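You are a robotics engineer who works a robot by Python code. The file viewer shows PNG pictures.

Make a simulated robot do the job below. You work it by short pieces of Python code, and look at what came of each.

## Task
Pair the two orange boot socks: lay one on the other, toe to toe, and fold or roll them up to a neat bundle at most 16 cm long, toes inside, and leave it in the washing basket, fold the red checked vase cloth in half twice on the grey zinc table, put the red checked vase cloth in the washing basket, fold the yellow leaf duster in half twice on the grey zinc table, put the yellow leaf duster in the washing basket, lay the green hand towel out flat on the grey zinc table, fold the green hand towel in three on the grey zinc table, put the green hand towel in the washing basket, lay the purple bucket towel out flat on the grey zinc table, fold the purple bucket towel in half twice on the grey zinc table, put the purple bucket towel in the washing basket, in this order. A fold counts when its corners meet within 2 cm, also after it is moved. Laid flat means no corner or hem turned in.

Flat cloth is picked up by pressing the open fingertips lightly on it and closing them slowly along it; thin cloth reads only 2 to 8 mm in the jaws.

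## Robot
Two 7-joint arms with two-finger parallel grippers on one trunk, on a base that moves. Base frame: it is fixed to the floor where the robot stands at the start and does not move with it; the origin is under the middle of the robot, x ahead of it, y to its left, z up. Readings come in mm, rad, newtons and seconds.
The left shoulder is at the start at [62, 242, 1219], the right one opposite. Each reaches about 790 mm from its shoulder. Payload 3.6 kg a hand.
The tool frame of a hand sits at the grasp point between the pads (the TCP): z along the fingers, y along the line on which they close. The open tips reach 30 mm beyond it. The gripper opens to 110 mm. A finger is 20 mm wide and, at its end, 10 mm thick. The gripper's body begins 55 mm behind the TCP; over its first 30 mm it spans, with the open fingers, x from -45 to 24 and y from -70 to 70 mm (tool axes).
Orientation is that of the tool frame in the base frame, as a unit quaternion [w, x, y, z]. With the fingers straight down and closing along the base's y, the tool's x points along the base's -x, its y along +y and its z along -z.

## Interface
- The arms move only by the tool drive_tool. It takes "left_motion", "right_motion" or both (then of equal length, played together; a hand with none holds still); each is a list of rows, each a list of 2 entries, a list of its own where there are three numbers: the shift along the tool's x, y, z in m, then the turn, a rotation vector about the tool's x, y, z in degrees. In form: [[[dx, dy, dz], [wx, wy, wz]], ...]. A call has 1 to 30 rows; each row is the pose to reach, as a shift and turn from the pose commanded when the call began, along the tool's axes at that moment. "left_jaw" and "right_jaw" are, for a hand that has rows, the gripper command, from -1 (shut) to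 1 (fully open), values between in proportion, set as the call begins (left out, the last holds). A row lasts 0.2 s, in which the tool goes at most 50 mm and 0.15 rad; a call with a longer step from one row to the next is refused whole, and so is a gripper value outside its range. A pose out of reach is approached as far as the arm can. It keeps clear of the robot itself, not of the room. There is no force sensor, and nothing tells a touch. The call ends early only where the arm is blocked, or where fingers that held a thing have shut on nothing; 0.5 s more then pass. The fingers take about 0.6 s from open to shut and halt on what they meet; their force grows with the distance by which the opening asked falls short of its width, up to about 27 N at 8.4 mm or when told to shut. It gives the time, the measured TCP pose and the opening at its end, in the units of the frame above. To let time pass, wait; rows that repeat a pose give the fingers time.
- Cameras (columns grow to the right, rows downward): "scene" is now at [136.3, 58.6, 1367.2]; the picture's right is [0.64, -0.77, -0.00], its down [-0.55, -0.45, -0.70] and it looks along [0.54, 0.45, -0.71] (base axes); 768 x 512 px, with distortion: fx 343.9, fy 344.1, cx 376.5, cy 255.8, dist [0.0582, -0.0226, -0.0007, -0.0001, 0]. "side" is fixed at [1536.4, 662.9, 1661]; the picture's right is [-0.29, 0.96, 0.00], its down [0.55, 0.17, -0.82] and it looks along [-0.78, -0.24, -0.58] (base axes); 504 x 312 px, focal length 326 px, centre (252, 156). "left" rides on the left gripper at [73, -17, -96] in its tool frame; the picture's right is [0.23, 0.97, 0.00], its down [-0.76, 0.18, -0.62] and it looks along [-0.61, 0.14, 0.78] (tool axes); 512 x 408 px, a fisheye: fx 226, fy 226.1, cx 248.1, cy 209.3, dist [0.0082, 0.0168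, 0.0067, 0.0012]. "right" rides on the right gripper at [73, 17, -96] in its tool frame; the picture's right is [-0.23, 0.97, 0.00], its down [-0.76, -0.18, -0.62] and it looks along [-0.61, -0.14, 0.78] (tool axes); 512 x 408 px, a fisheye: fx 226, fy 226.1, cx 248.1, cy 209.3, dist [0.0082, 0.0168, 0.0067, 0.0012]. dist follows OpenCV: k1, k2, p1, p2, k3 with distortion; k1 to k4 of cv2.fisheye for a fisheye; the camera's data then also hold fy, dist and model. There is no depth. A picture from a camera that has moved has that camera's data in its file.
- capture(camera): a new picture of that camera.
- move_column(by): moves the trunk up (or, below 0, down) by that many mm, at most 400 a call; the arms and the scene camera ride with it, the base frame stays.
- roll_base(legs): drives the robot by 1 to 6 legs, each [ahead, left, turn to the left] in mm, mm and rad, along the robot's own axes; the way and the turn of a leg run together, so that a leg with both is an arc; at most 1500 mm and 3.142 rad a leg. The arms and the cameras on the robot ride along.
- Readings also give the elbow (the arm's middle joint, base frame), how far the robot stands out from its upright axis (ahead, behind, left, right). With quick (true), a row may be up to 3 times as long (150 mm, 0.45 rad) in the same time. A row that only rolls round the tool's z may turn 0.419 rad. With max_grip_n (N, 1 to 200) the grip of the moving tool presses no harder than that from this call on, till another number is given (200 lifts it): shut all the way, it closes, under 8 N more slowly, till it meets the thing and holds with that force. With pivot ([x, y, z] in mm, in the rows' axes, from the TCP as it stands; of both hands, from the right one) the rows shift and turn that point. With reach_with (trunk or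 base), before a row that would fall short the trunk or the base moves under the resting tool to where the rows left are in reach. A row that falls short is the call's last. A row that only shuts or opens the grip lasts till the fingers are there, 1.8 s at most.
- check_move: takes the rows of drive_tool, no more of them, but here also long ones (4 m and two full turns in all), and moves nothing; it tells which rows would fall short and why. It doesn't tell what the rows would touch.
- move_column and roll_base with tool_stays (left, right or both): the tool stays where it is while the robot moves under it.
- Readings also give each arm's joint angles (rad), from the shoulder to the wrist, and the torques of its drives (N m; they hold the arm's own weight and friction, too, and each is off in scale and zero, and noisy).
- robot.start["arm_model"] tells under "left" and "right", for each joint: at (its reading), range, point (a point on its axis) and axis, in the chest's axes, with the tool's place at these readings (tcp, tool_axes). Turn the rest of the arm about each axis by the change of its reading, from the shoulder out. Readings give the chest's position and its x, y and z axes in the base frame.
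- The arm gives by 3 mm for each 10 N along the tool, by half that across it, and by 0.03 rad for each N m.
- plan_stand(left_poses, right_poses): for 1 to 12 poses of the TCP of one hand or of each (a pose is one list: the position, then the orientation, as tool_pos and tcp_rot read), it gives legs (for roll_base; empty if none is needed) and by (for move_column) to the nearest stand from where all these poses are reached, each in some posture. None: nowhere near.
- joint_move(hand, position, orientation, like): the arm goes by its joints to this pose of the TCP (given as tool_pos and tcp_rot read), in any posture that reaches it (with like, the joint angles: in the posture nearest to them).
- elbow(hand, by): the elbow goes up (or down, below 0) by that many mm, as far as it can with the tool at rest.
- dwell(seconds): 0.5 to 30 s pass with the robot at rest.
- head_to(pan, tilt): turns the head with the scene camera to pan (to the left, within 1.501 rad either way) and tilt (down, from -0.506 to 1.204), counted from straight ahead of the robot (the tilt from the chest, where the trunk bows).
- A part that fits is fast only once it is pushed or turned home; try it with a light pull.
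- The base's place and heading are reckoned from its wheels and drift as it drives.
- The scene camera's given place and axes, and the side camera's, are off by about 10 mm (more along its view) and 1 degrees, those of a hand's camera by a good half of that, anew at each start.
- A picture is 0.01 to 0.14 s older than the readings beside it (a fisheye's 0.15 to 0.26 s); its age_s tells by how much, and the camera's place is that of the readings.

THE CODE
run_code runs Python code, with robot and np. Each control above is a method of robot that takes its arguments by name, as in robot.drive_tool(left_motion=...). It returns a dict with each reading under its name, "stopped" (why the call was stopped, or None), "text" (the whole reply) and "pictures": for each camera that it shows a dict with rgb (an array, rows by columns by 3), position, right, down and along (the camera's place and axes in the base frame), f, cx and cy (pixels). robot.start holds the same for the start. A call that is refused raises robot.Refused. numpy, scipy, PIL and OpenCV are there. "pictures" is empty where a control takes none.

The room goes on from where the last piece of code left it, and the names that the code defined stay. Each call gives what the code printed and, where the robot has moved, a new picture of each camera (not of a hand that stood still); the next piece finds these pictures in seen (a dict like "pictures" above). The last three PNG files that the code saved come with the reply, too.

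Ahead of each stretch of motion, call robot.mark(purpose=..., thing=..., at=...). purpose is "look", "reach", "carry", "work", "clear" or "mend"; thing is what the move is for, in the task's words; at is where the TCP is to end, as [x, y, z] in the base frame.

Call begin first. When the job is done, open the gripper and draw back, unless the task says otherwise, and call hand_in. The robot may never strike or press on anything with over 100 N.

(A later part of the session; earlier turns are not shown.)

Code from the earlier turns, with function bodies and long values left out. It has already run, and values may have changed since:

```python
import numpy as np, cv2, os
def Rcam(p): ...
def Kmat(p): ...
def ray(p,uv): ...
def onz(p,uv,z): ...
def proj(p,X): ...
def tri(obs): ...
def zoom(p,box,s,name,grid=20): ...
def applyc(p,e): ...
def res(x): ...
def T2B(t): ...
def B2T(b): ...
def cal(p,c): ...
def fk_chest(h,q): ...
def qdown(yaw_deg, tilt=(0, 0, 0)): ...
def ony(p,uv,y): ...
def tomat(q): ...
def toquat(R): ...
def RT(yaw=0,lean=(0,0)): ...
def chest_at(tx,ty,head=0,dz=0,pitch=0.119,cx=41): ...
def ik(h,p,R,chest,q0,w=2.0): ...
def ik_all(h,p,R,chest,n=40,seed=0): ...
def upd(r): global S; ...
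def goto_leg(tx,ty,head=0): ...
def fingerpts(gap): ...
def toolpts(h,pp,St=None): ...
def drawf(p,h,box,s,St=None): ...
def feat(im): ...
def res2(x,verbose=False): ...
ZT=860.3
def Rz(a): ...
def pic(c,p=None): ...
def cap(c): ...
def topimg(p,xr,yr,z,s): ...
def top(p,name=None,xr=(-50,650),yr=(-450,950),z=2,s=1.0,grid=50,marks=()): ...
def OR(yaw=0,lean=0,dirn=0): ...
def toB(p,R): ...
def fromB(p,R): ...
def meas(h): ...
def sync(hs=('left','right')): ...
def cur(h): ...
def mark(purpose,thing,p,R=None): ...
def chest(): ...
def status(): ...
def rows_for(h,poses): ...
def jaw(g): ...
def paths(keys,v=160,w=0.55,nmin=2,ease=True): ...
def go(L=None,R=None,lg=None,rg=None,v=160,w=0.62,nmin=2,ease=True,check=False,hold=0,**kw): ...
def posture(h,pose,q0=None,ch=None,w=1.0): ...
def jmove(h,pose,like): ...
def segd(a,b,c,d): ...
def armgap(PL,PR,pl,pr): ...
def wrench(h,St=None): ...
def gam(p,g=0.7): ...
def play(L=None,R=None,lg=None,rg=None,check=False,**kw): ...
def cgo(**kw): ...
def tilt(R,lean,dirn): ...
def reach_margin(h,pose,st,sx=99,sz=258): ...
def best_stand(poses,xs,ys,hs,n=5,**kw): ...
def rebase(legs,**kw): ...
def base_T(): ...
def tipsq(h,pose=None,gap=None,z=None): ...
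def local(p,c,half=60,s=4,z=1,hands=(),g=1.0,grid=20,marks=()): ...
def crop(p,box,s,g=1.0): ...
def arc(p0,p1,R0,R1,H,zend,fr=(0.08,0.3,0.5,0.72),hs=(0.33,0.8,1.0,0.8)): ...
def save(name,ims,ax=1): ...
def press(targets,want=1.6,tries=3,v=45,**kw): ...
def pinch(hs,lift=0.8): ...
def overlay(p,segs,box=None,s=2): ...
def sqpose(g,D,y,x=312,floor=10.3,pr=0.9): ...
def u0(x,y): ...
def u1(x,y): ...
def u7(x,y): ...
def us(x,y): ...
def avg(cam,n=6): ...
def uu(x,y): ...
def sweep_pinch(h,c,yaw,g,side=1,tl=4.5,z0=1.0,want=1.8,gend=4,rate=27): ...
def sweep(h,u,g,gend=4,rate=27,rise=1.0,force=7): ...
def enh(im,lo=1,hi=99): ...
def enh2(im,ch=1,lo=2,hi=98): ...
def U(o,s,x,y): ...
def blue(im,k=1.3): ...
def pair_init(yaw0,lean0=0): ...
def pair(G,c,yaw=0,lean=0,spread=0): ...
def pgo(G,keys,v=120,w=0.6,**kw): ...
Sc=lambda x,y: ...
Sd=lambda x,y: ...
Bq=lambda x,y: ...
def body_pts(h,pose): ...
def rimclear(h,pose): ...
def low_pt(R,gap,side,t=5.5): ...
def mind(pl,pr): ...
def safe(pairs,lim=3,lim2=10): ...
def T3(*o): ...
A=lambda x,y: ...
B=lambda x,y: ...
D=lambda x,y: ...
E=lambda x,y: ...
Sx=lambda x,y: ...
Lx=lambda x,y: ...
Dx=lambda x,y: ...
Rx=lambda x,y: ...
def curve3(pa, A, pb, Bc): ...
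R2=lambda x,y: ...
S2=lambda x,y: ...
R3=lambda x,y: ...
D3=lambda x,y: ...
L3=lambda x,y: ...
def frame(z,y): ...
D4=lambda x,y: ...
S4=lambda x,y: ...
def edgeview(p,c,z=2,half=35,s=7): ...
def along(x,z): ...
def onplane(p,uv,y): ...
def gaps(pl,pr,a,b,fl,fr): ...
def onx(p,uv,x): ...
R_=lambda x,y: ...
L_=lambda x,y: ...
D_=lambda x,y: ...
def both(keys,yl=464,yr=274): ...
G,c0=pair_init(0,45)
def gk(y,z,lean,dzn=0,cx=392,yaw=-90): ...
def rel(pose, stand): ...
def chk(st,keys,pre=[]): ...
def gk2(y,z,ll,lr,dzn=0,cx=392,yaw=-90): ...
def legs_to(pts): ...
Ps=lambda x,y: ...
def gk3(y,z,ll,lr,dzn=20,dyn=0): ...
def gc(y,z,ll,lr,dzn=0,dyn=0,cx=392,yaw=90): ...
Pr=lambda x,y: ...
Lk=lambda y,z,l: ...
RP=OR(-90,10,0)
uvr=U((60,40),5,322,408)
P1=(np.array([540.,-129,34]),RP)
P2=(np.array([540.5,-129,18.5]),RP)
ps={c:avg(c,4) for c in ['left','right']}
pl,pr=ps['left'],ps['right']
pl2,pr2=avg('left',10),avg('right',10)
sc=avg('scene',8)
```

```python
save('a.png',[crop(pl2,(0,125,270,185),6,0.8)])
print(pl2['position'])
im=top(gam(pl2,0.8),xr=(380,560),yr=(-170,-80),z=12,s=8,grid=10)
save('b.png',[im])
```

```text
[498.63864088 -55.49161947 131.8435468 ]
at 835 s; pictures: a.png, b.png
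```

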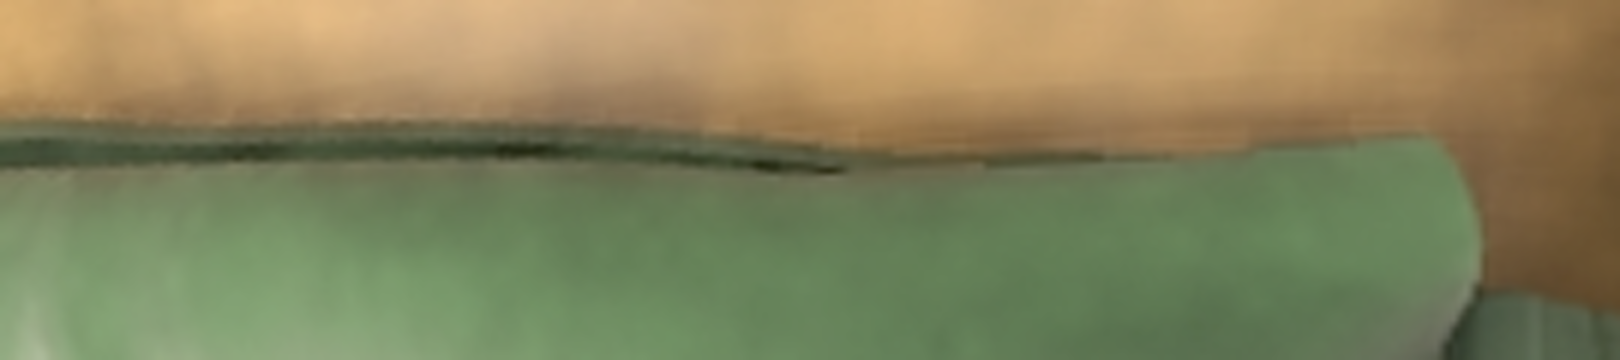

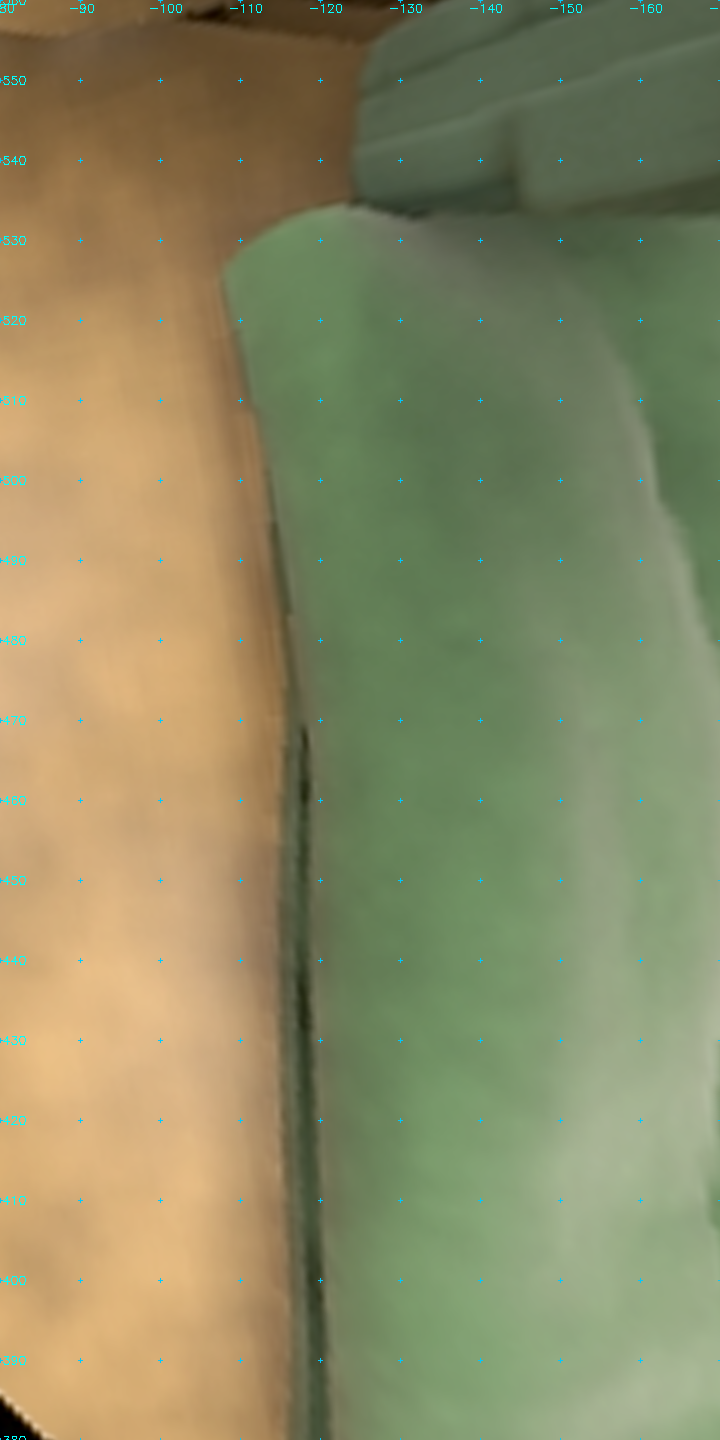

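```python
Rk=lambda y,z,l:pair(G,(392,y,z),90,l,0)[1]
print(cur('right')[0], Rk(-234,28,22)[0])
r1=[Rk(-236,33,22)]
ro=[Rk(-254,37,20),Rk(-268,45,16),Rk(-262,95,8)]
print(safe([(cur('left'),r) for r in r1+ro]))
print(go(R=r1+ro,check=True)[:200])
```

```text
[ 487. -234.   28.] [ 487. -234.   28.]
[(13, 91), (27, 120)] [(None, 88), (27, 120)] 35
[(13, 91), (27, 120)] [(44, 95), (34, 127)] 49
[(13, 91), (27, 120)] [(30, 109), (47, 140)] 56
[(13, 91), (27, 120)] [(None, 170), (106, 199)] 56
True
every row is in reach
at 835 s; pictures: scene, side
```

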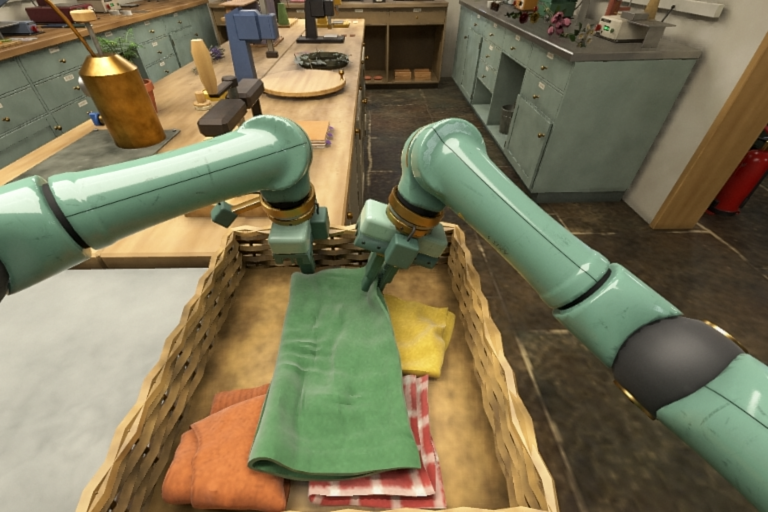

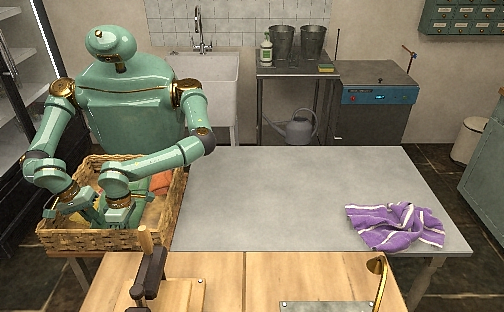

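```python
mark('clear','green hand towel',ro[-1][0],ro[-1][1])
play(R=r1,rg=24)
cgo(R=ro[:2],v=60)
cgo(R=ro[2:],L=[(np.array([535.,-127,75]),RP)],v=100)
status()
ps={c:avg(c,6) for c in ['scene','side','left','right']}
save('a.png',[crop(ps['scene'],(140,200,580,512),3)])
save('b.png',[crop(ps['right'],(100,40,400,260),5,0.8)])
save('c.png',[crop(ps['left'],(100,60,360,290),5,0.8)])
```

```text
left tip [ 534.3 -126.9   75.2] err [-0.7  0.1  0.2] rot [-0.4 -0.1  0.1] gap 0.0 q [ 1.78  0.39 -1.44  1.35  2.02 -1.94  0.01] tau [15.7  0.4  4.4  0.7 -0.1 -0.  -0. ] el [307.  91. 259.]
right tip [ 486.1 -262.7   96. ] err [-0.9 -0.7  1. ] rot [-0.2  0.1 -0.2] gap 23.7 q [ 1.58  0.14 -1.03  1.27  2.17 -2.38 -1.22] tau [16.5 -0.6  6.6  2.1 -0.1  0.2 -0. ] el [ 317. -503.  209.]
at 838 s; pictures: scene, right, left, side, a.png, b.png, c.png
```

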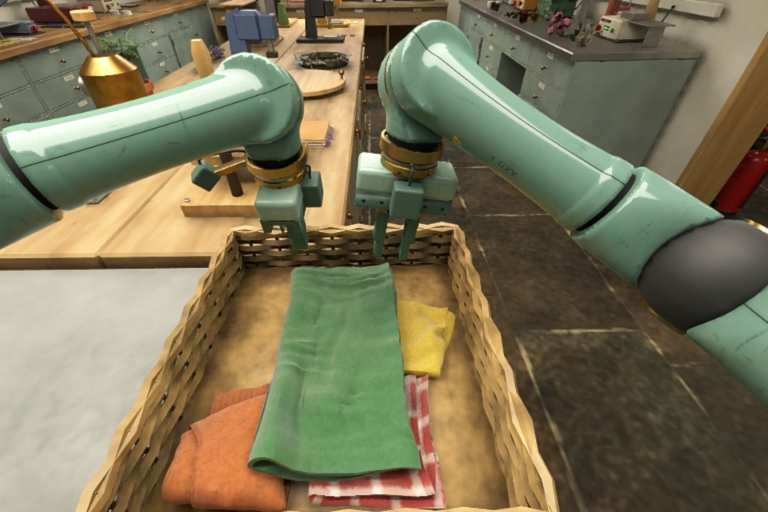

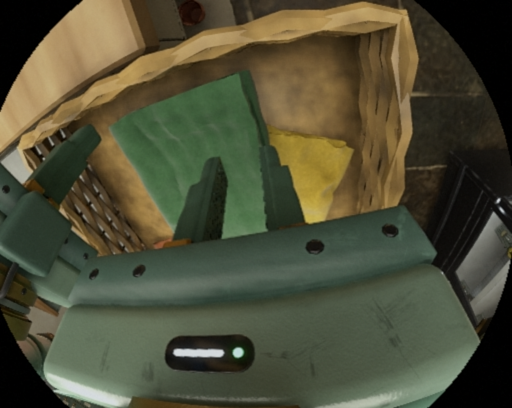

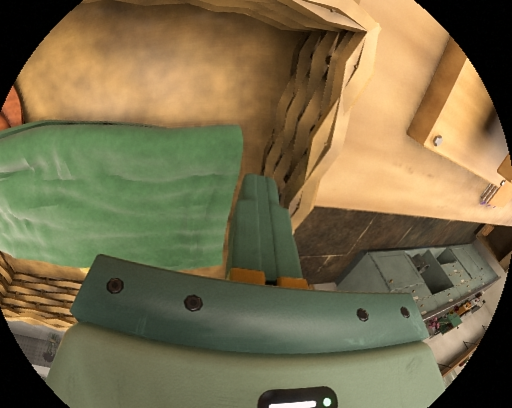

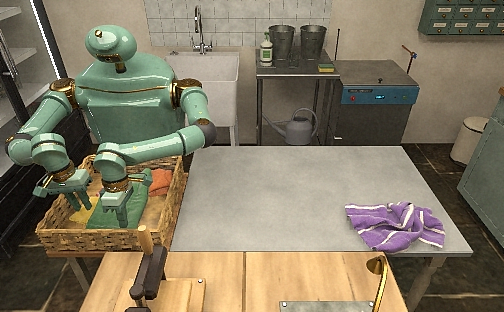

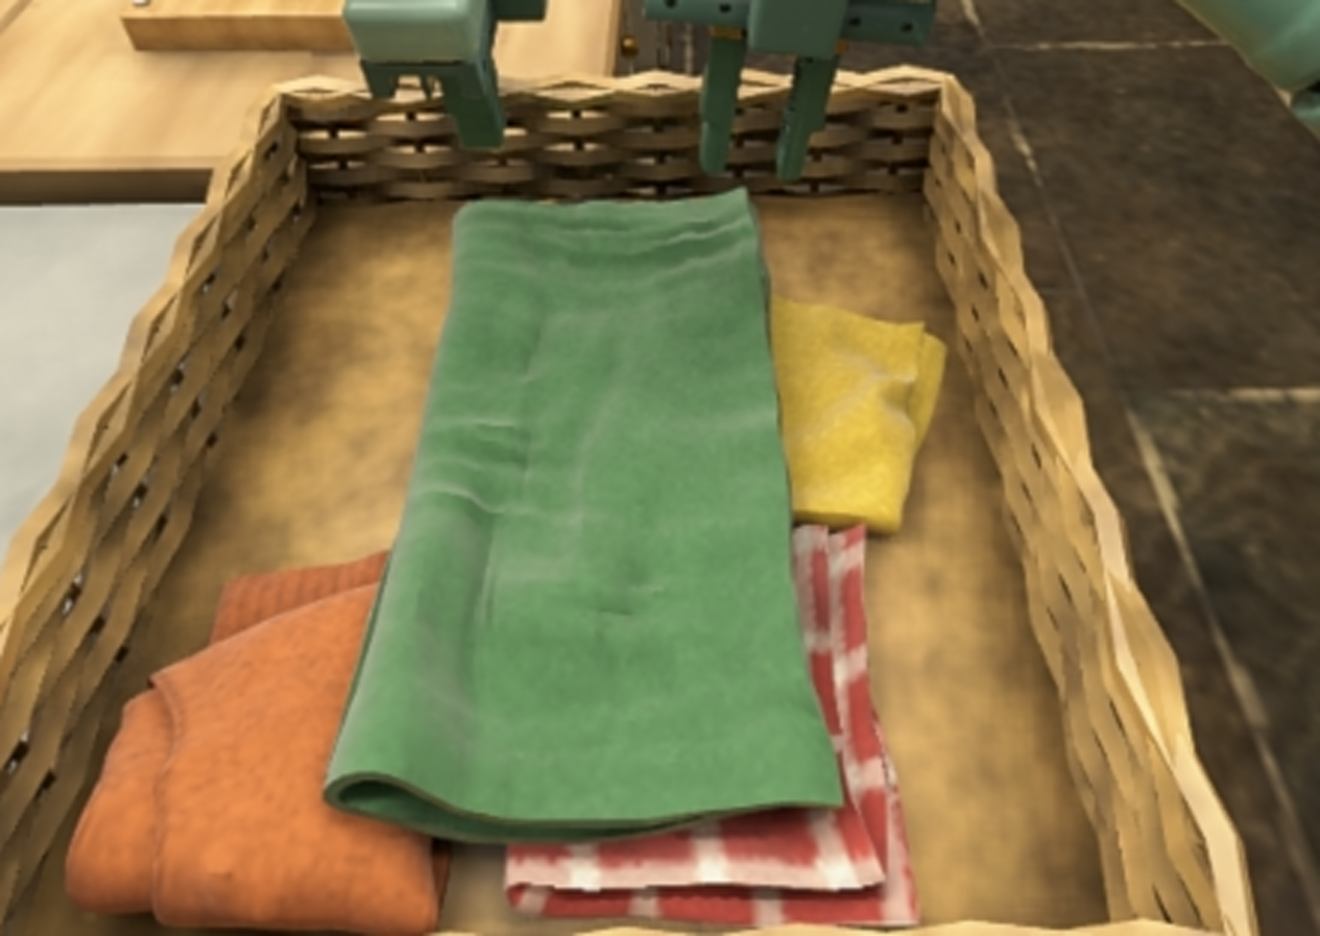

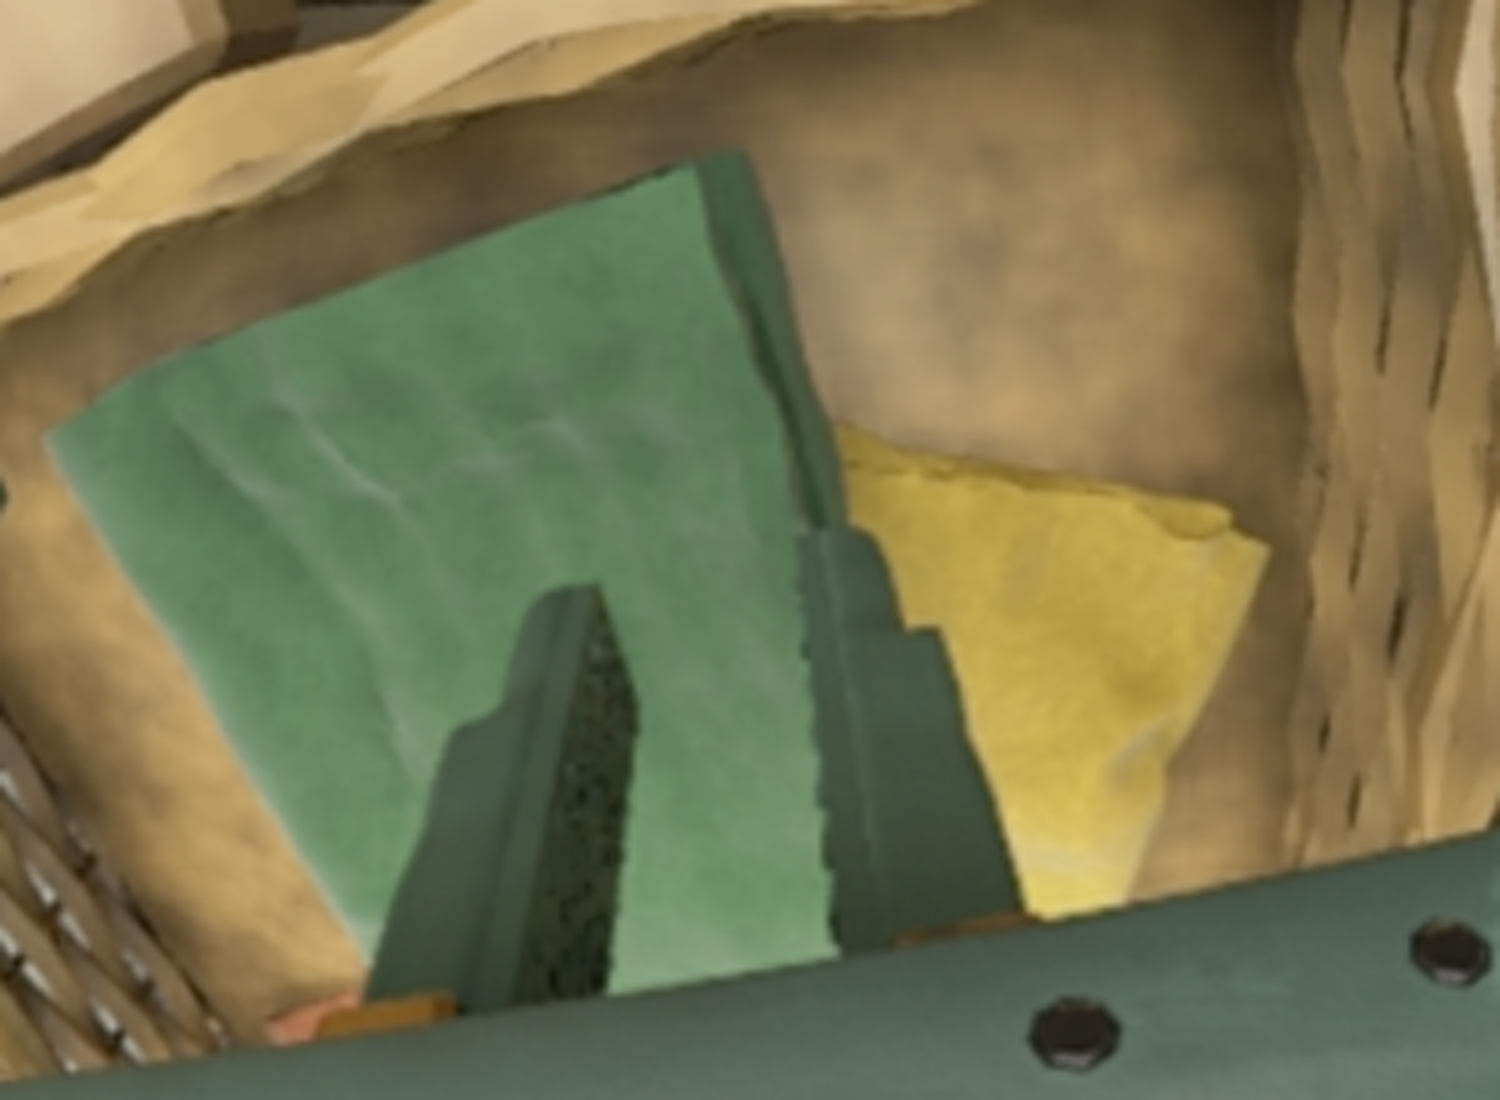

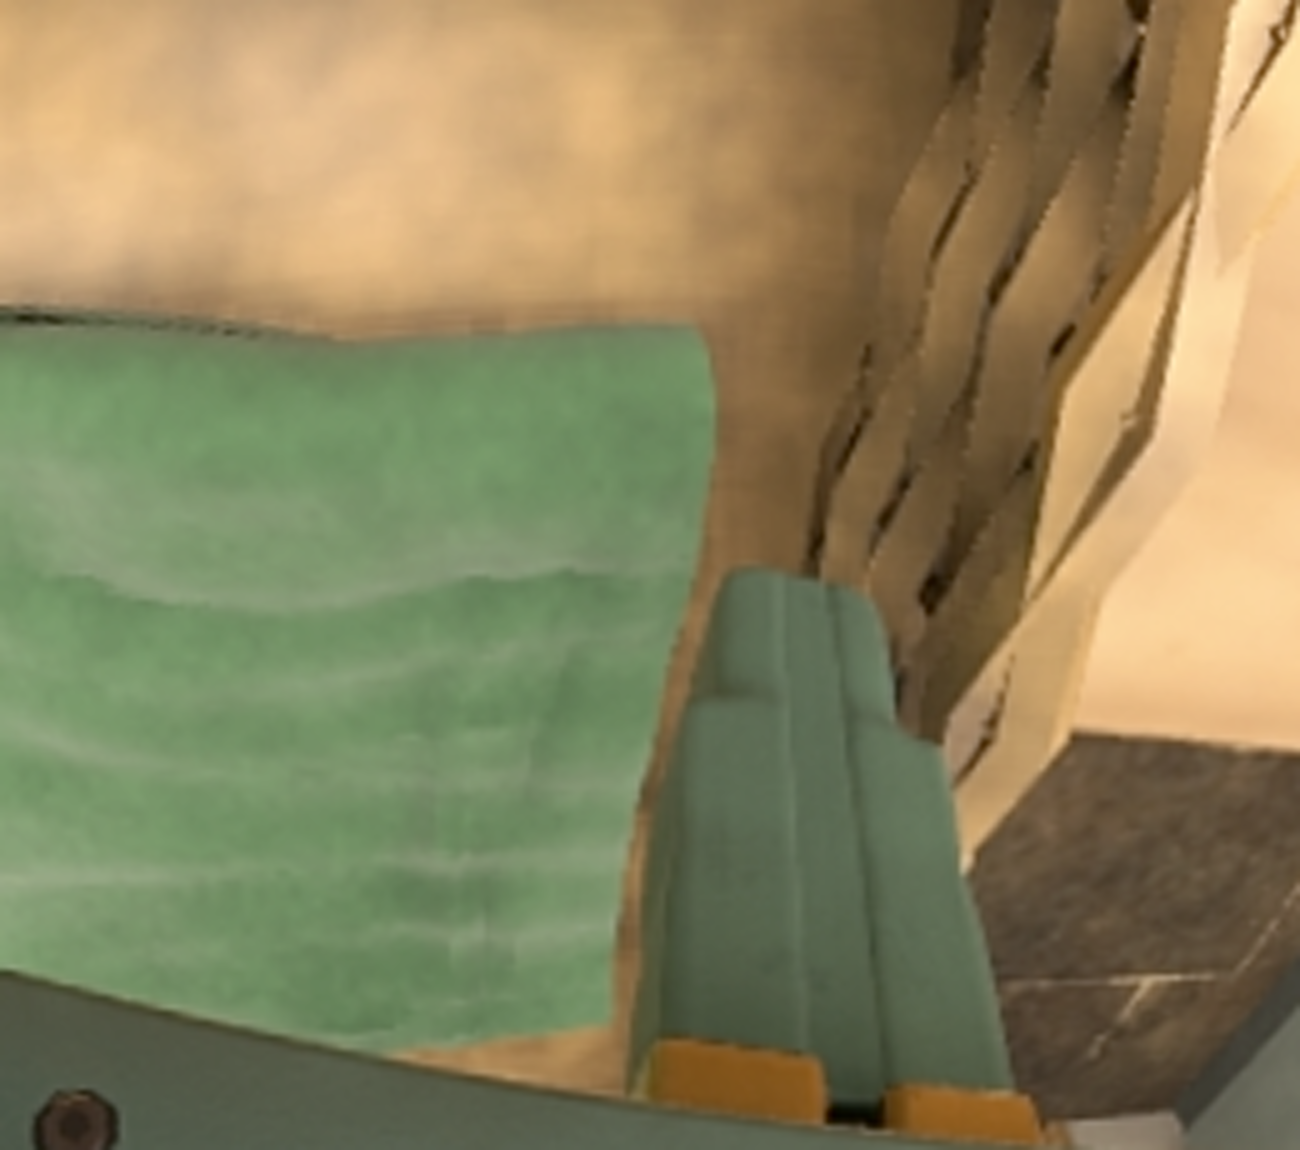

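```python
Lp=[(np.array([500.,-110,130]),OR(-90,8,0)),(np.array([300.,-20,150]),OR(-90,0,0))]
Rp=[(np.array([440.,-285,135]),OR(160,5,90)),(np.array([275.,-315,130]),OR(90,0,0))]
print(safe(list(zip(Lp,Rp))))
mark('clear','green hand towel',Rp[-1][0],Rp[-1][1])
cgo(L=Lp,R=Rp,v=170)
status()
ps={c:avg(c,6) for c in ['scene','right','left']}
save('a.png',[top(gam(ps['right'],0.85),xr=(200,380),yr=(-330,-90),z=25,s=5,grid=10)])
save('b.png',[top(gam(ps['left'],0.85),xr=(200,380),yr=(-250,-30),z=40,s=5,grid=10)])
```

```text
[(130, 205), (141, 234)] [(121, 214), (145, 238)] 63
[(142, 235), (None, 260)] [(122, 215), (147, 240)] 205
True
left tip [298.4 -20.1 149.8] err [-1.6 -0.1 -0.2] rot [-0.2 -0.1  0.1] gap 0.0 q [ 2.13  1.   -1.54  2.25  2.63 -2.09  0.42] tau [ 9.6 -1.1  3.7 -2.5  0.1 -0.1  0.1] el [189. 246. 325.]
right tip [ 274.2 -315.4  130.5] err [-0.8 -0.4  0.5] rot [-0.1 -0.2  0.1] gap 23.7 q [ 2.12  0.49 -1.57  2.19  2.49 -1.85  0.71] tau [11.  -0.2  6.9 -2.4 -0.1  0.1  0. ] el [ 281. -605.  354.]
at 841 s; pictures: scene, right, left, side, a.png, b.png
```

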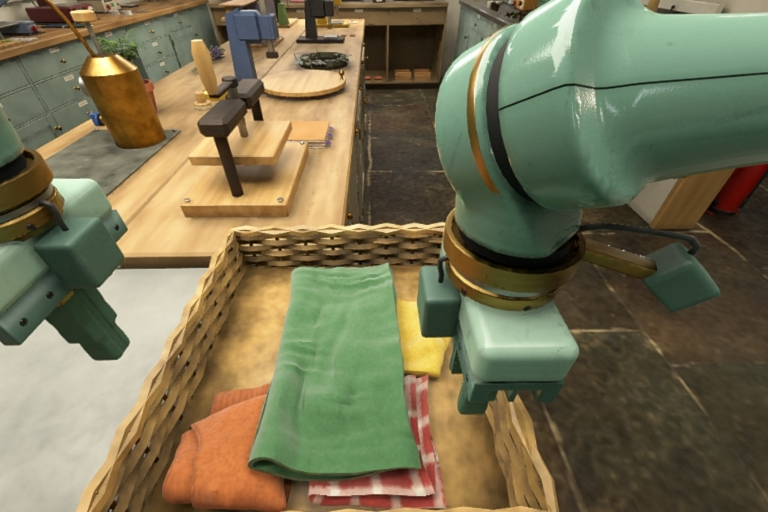

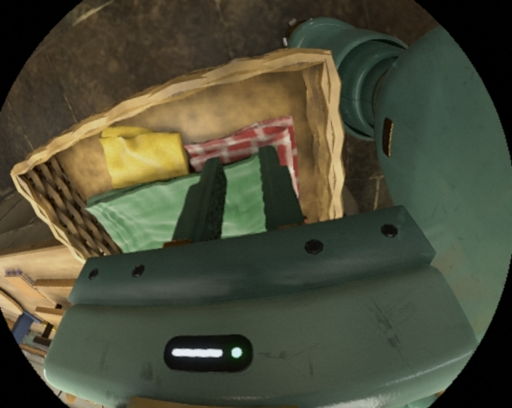

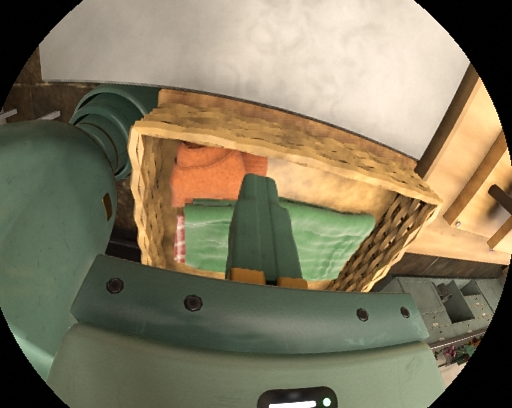

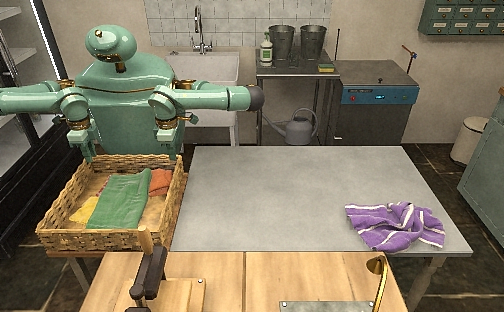

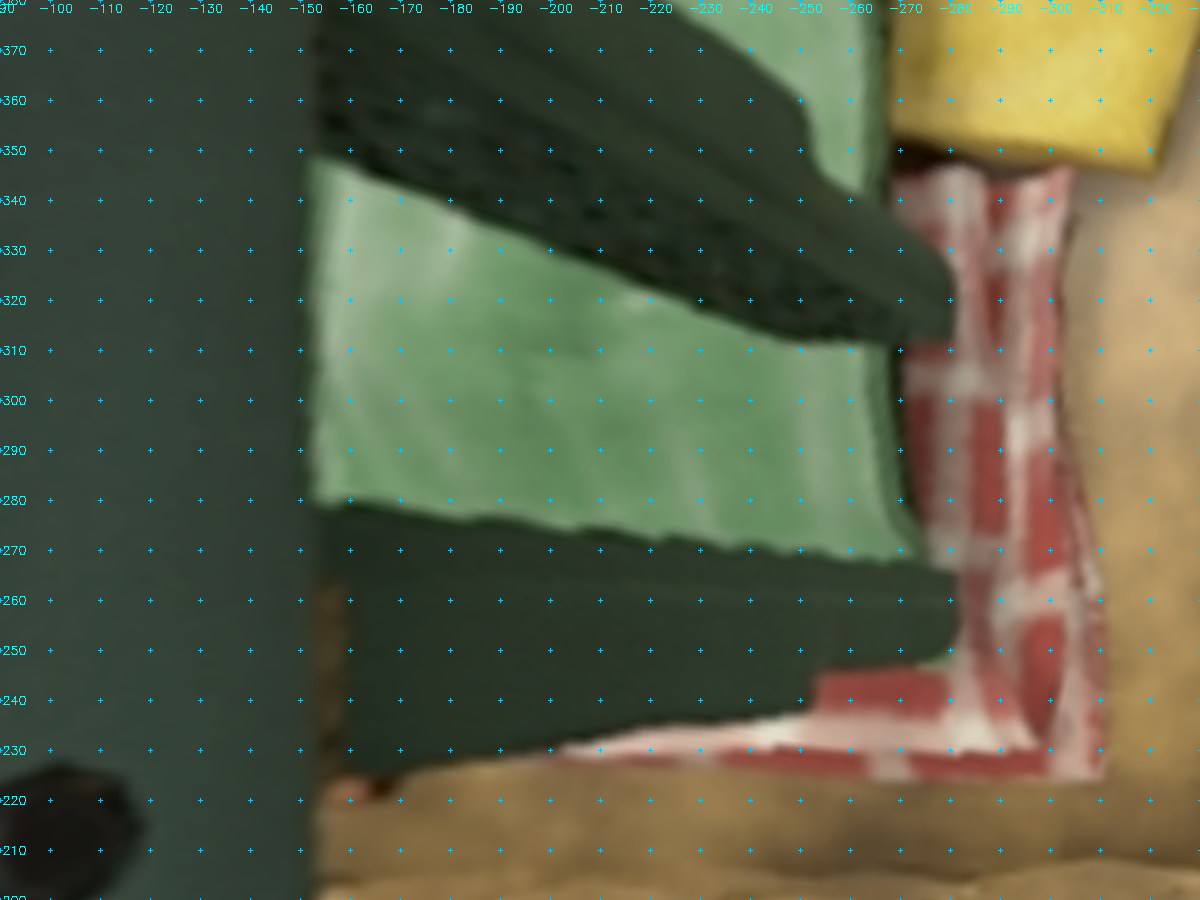

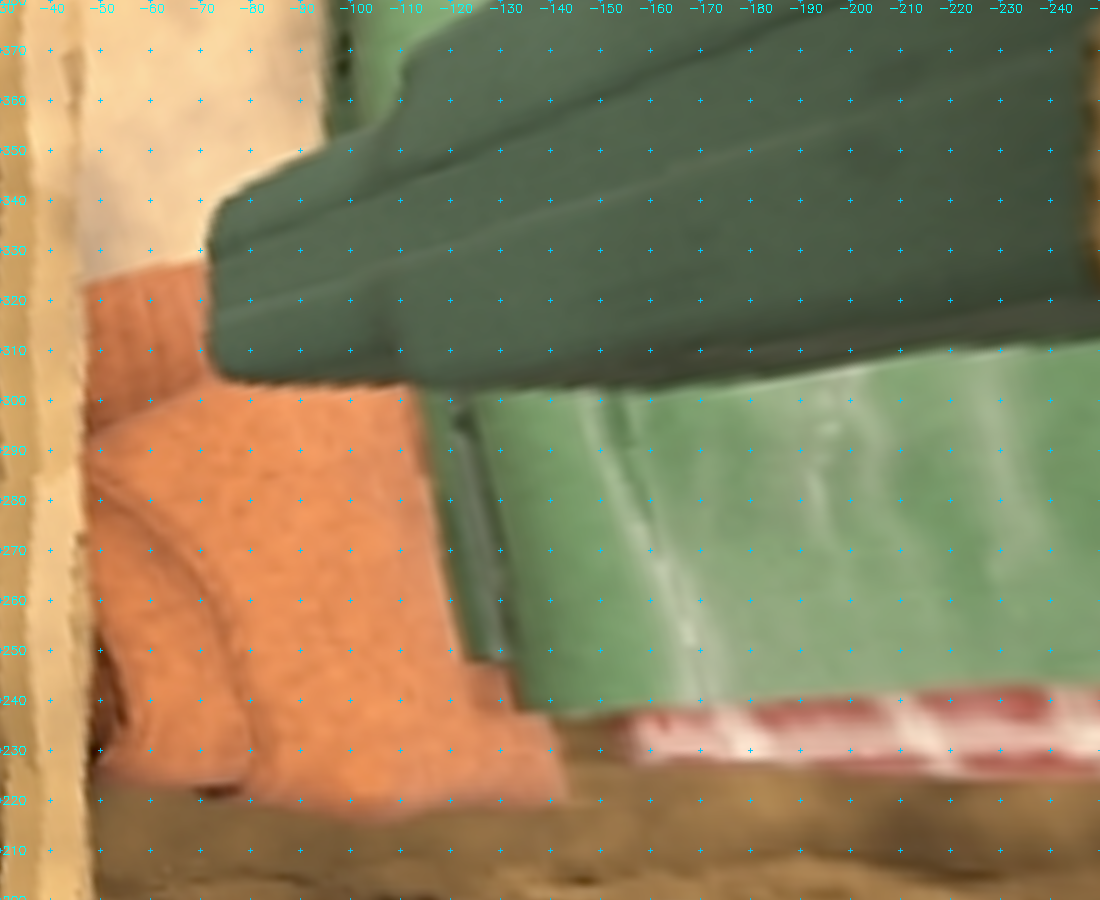

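```python
print(base_T())
mark('reach','purple bucket towel',(385,585,10))
r=rebase(legs_to([(-240,-200,0)]))
print(r['stopped'],base_T()); status()
ps={c:avg(c,8) for c in ['scene','right','left']}
save('a.png',[top(gam(ps['right'],0.85),xr=(200,330),yr=(-330,-90),z=25,s=6,grid=10)])
save('b.png',[crop(ps['scene'],(300,300,520,440),7,0.85)])
```

```text
[ -85.7 -243.7    0. ]
None [-244.2 -198.9    0.4]
left tip [144.6  24.2 150.4] err [0. 0. 0.] rot [0. 0. 0.] gap 0.0 q [ 2.13  0.99 -1.55  2.25  2.63 -2.09  0.42] tau [ 9.1 -0.8  4.2 -2.2 -0.1  0.1  0. ] el [ 36. 289. 325.]
right tip [ 119.9 -270.8  130.9] err [0. 0. 0.] rot [0. 0. 0.] gap 23.7 q [ 2.12  0.49 -1.57  2.19  2.49 -1.85  0.71] tau [11.1 -0.2  6.3 -2.3 -0.3  0.   0. ] el [ 127. -561.  354.]
at 843 s; pictures: scene, right, left, side, a.png, b.png
```

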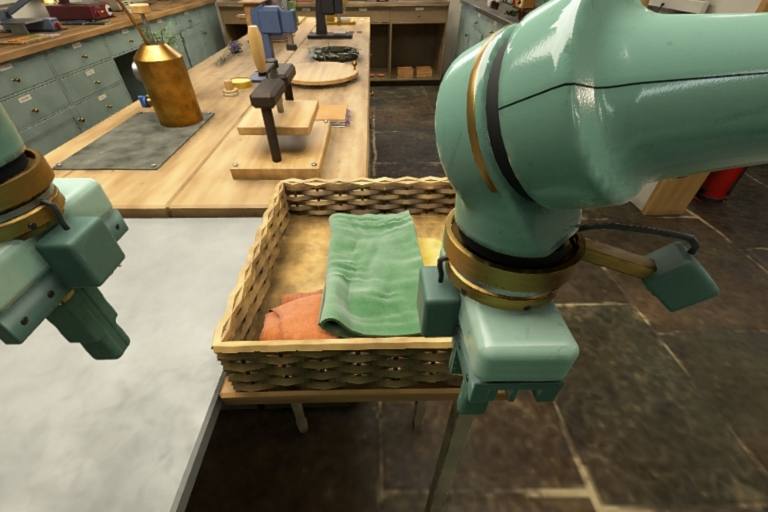

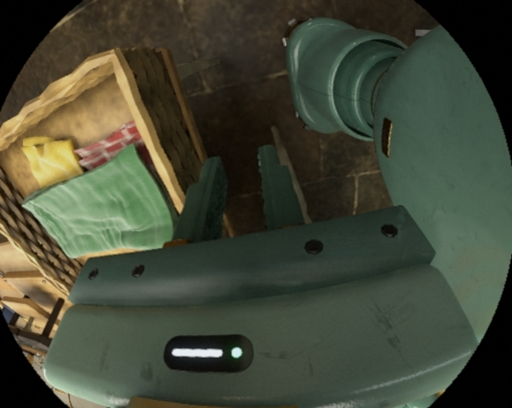

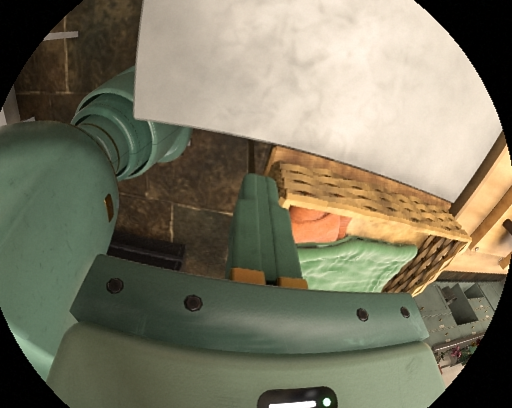

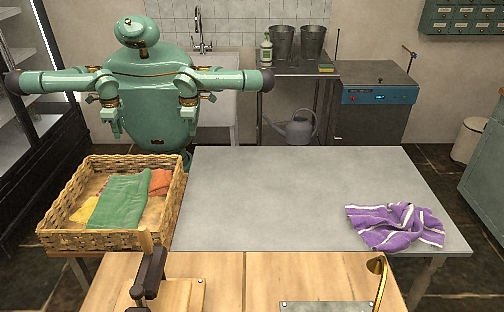

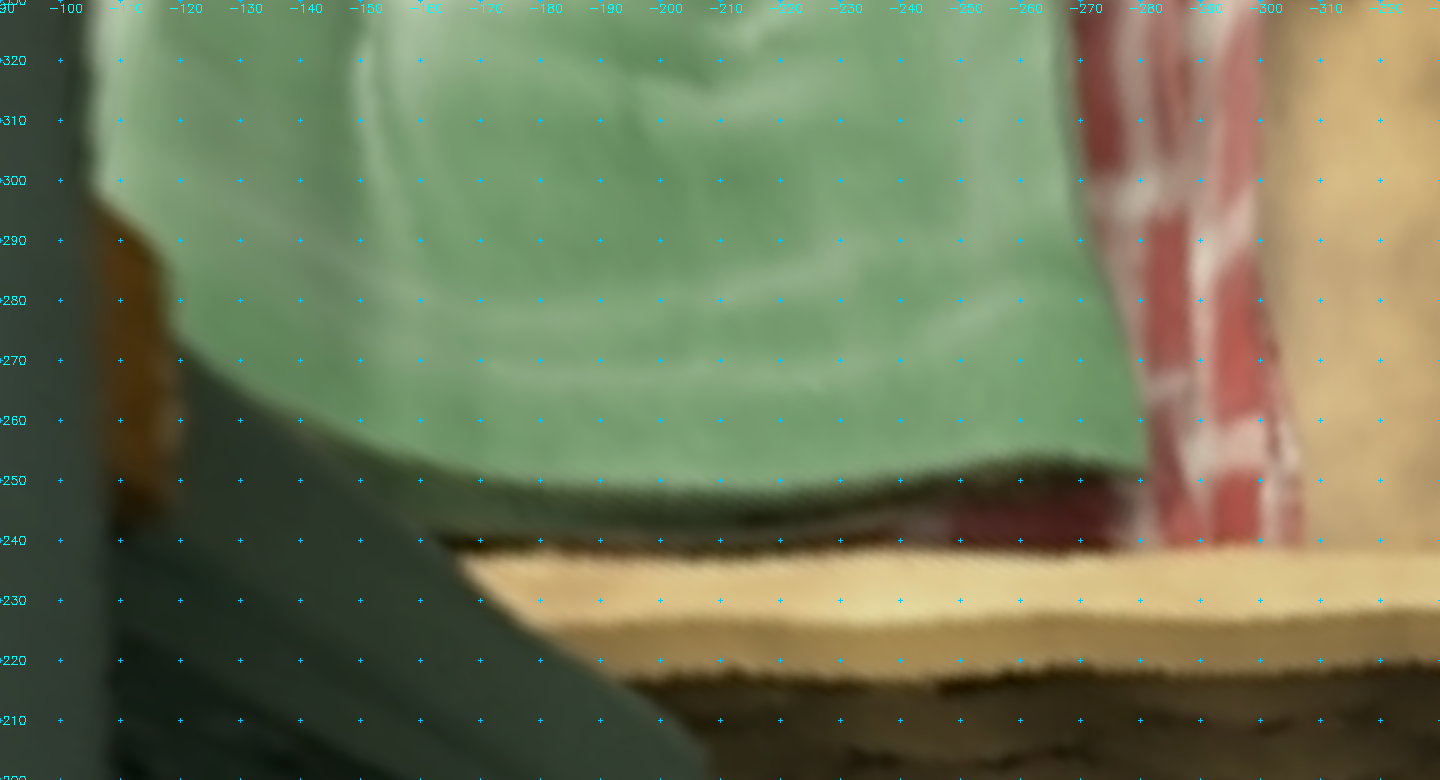

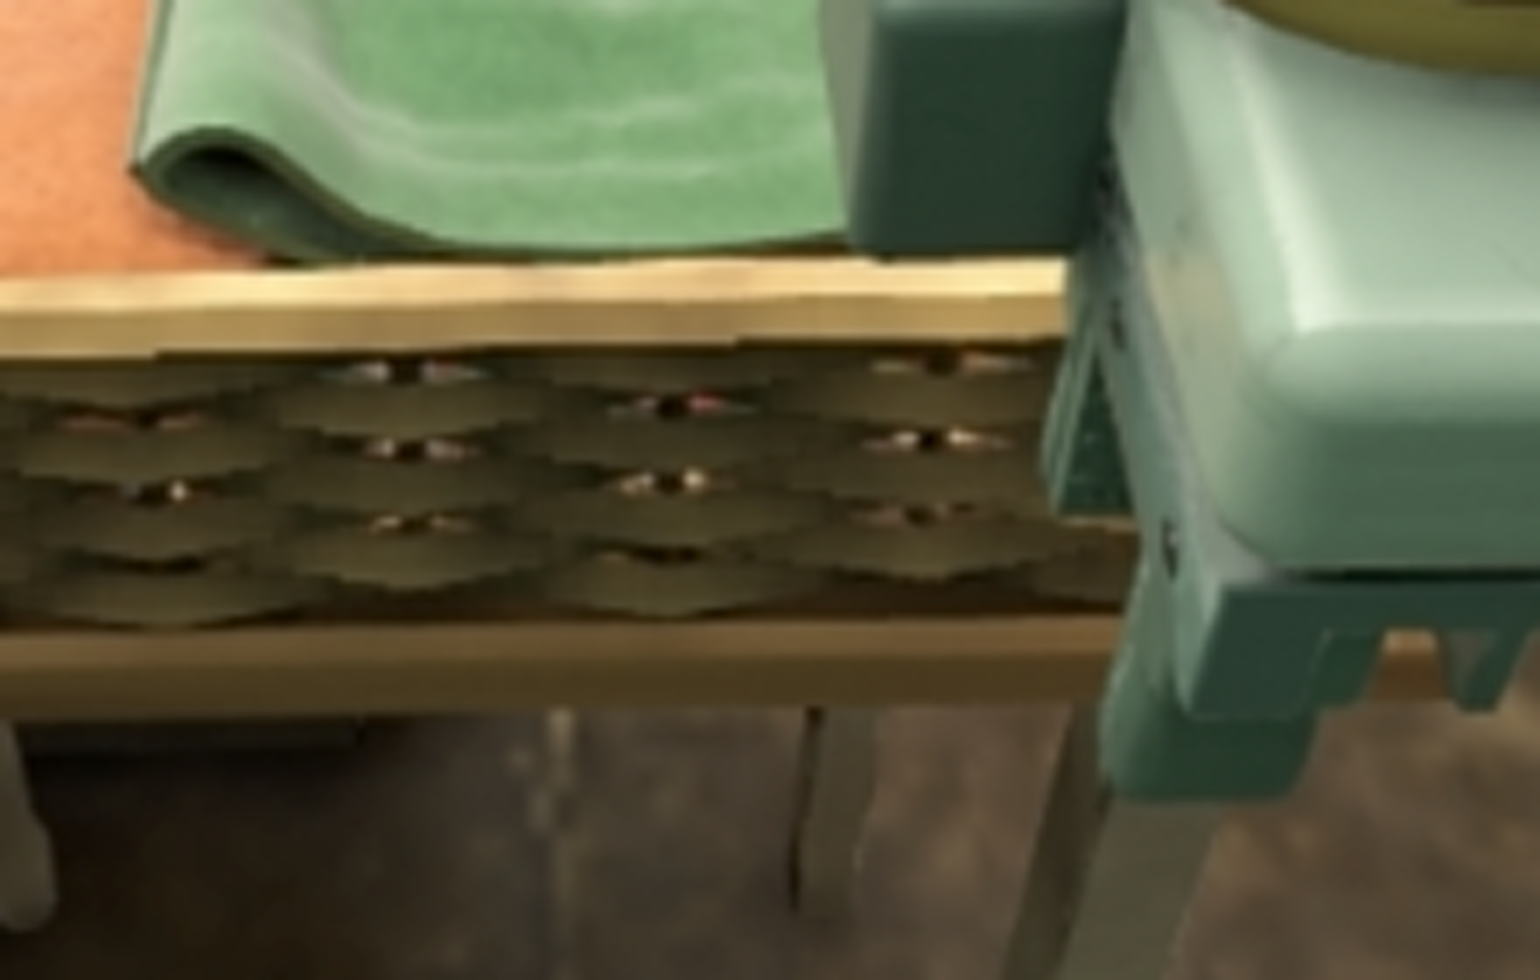

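```python
pr=avg('right',16)
save('a.png',[crop(pr,(110,130,190,220),14,0.5)])
```

```text
at 843 s; pictures: a.png
```

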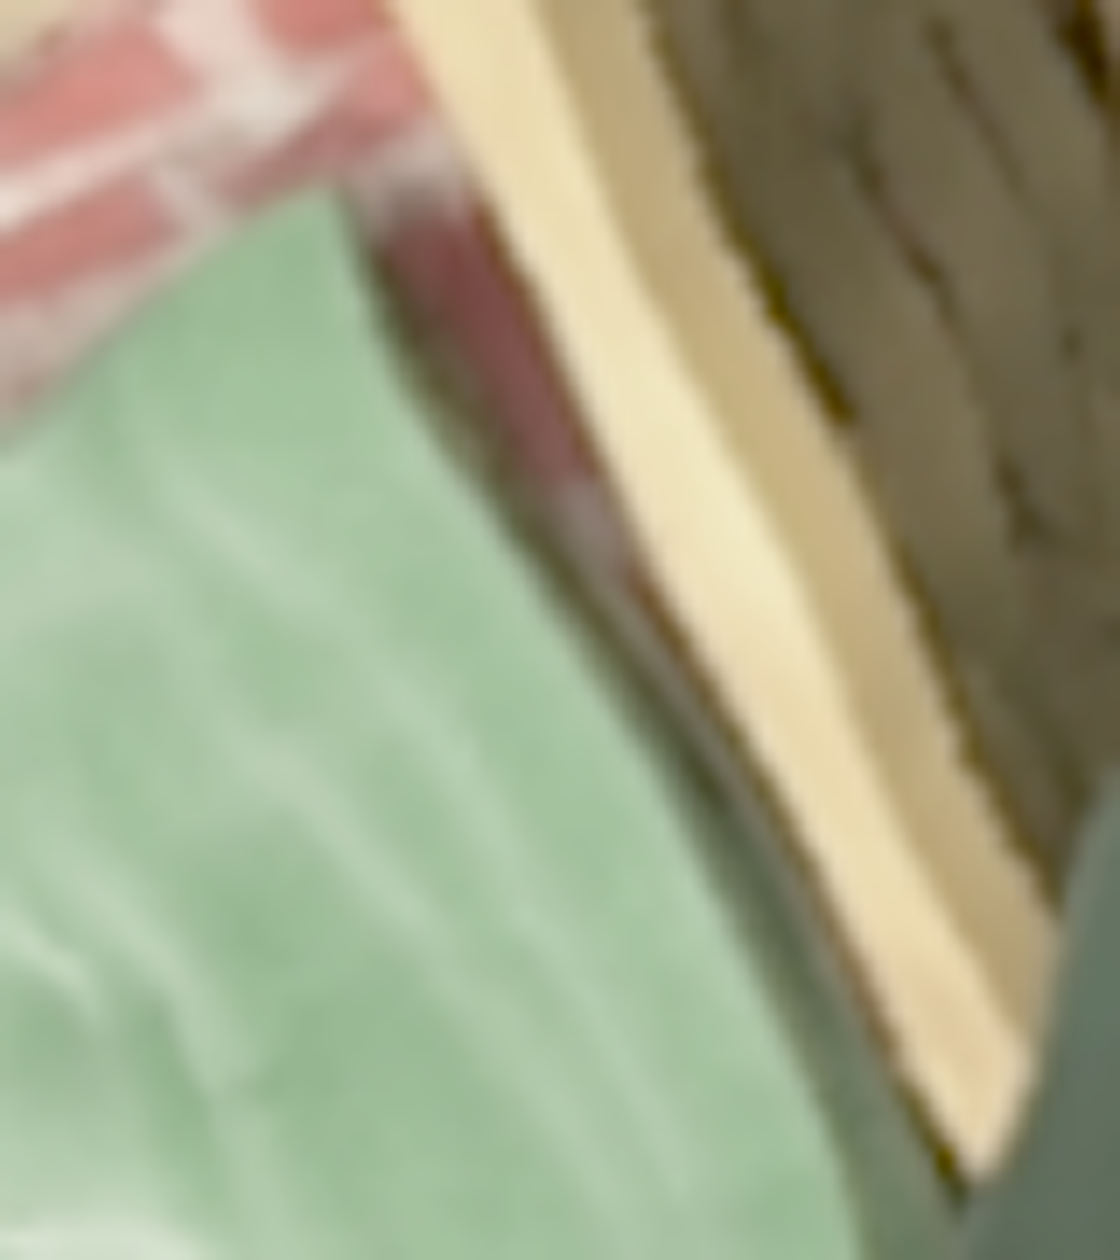

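```python
sd=avg('side',10)
print(ZT)
for uv in [(458,160),(465,165),(452,163),(500,205),(410,150)]:
    print(uv,onz(sd,[uv],-ZT).round())
save('a.png',[crop(sd,(335,190,460,260),12,0.9)])
save('b.png',[top(sd,xr=(330,610),yr=(540,930),z=8,s=4,grid=20)])
```

```text
860.3
(458, 160) [[-1070.  2028.  -860.]]
(465, 165) [[-998. 2050. -860.]]
(452, 163) [[-1026.  1954.  -860.]]
(500, 205) [[-516. 2048. -860.]]
(410, 150) [[-1223.  1674.  -860.]]
at 843 s; pictures: a.png, b.png
```

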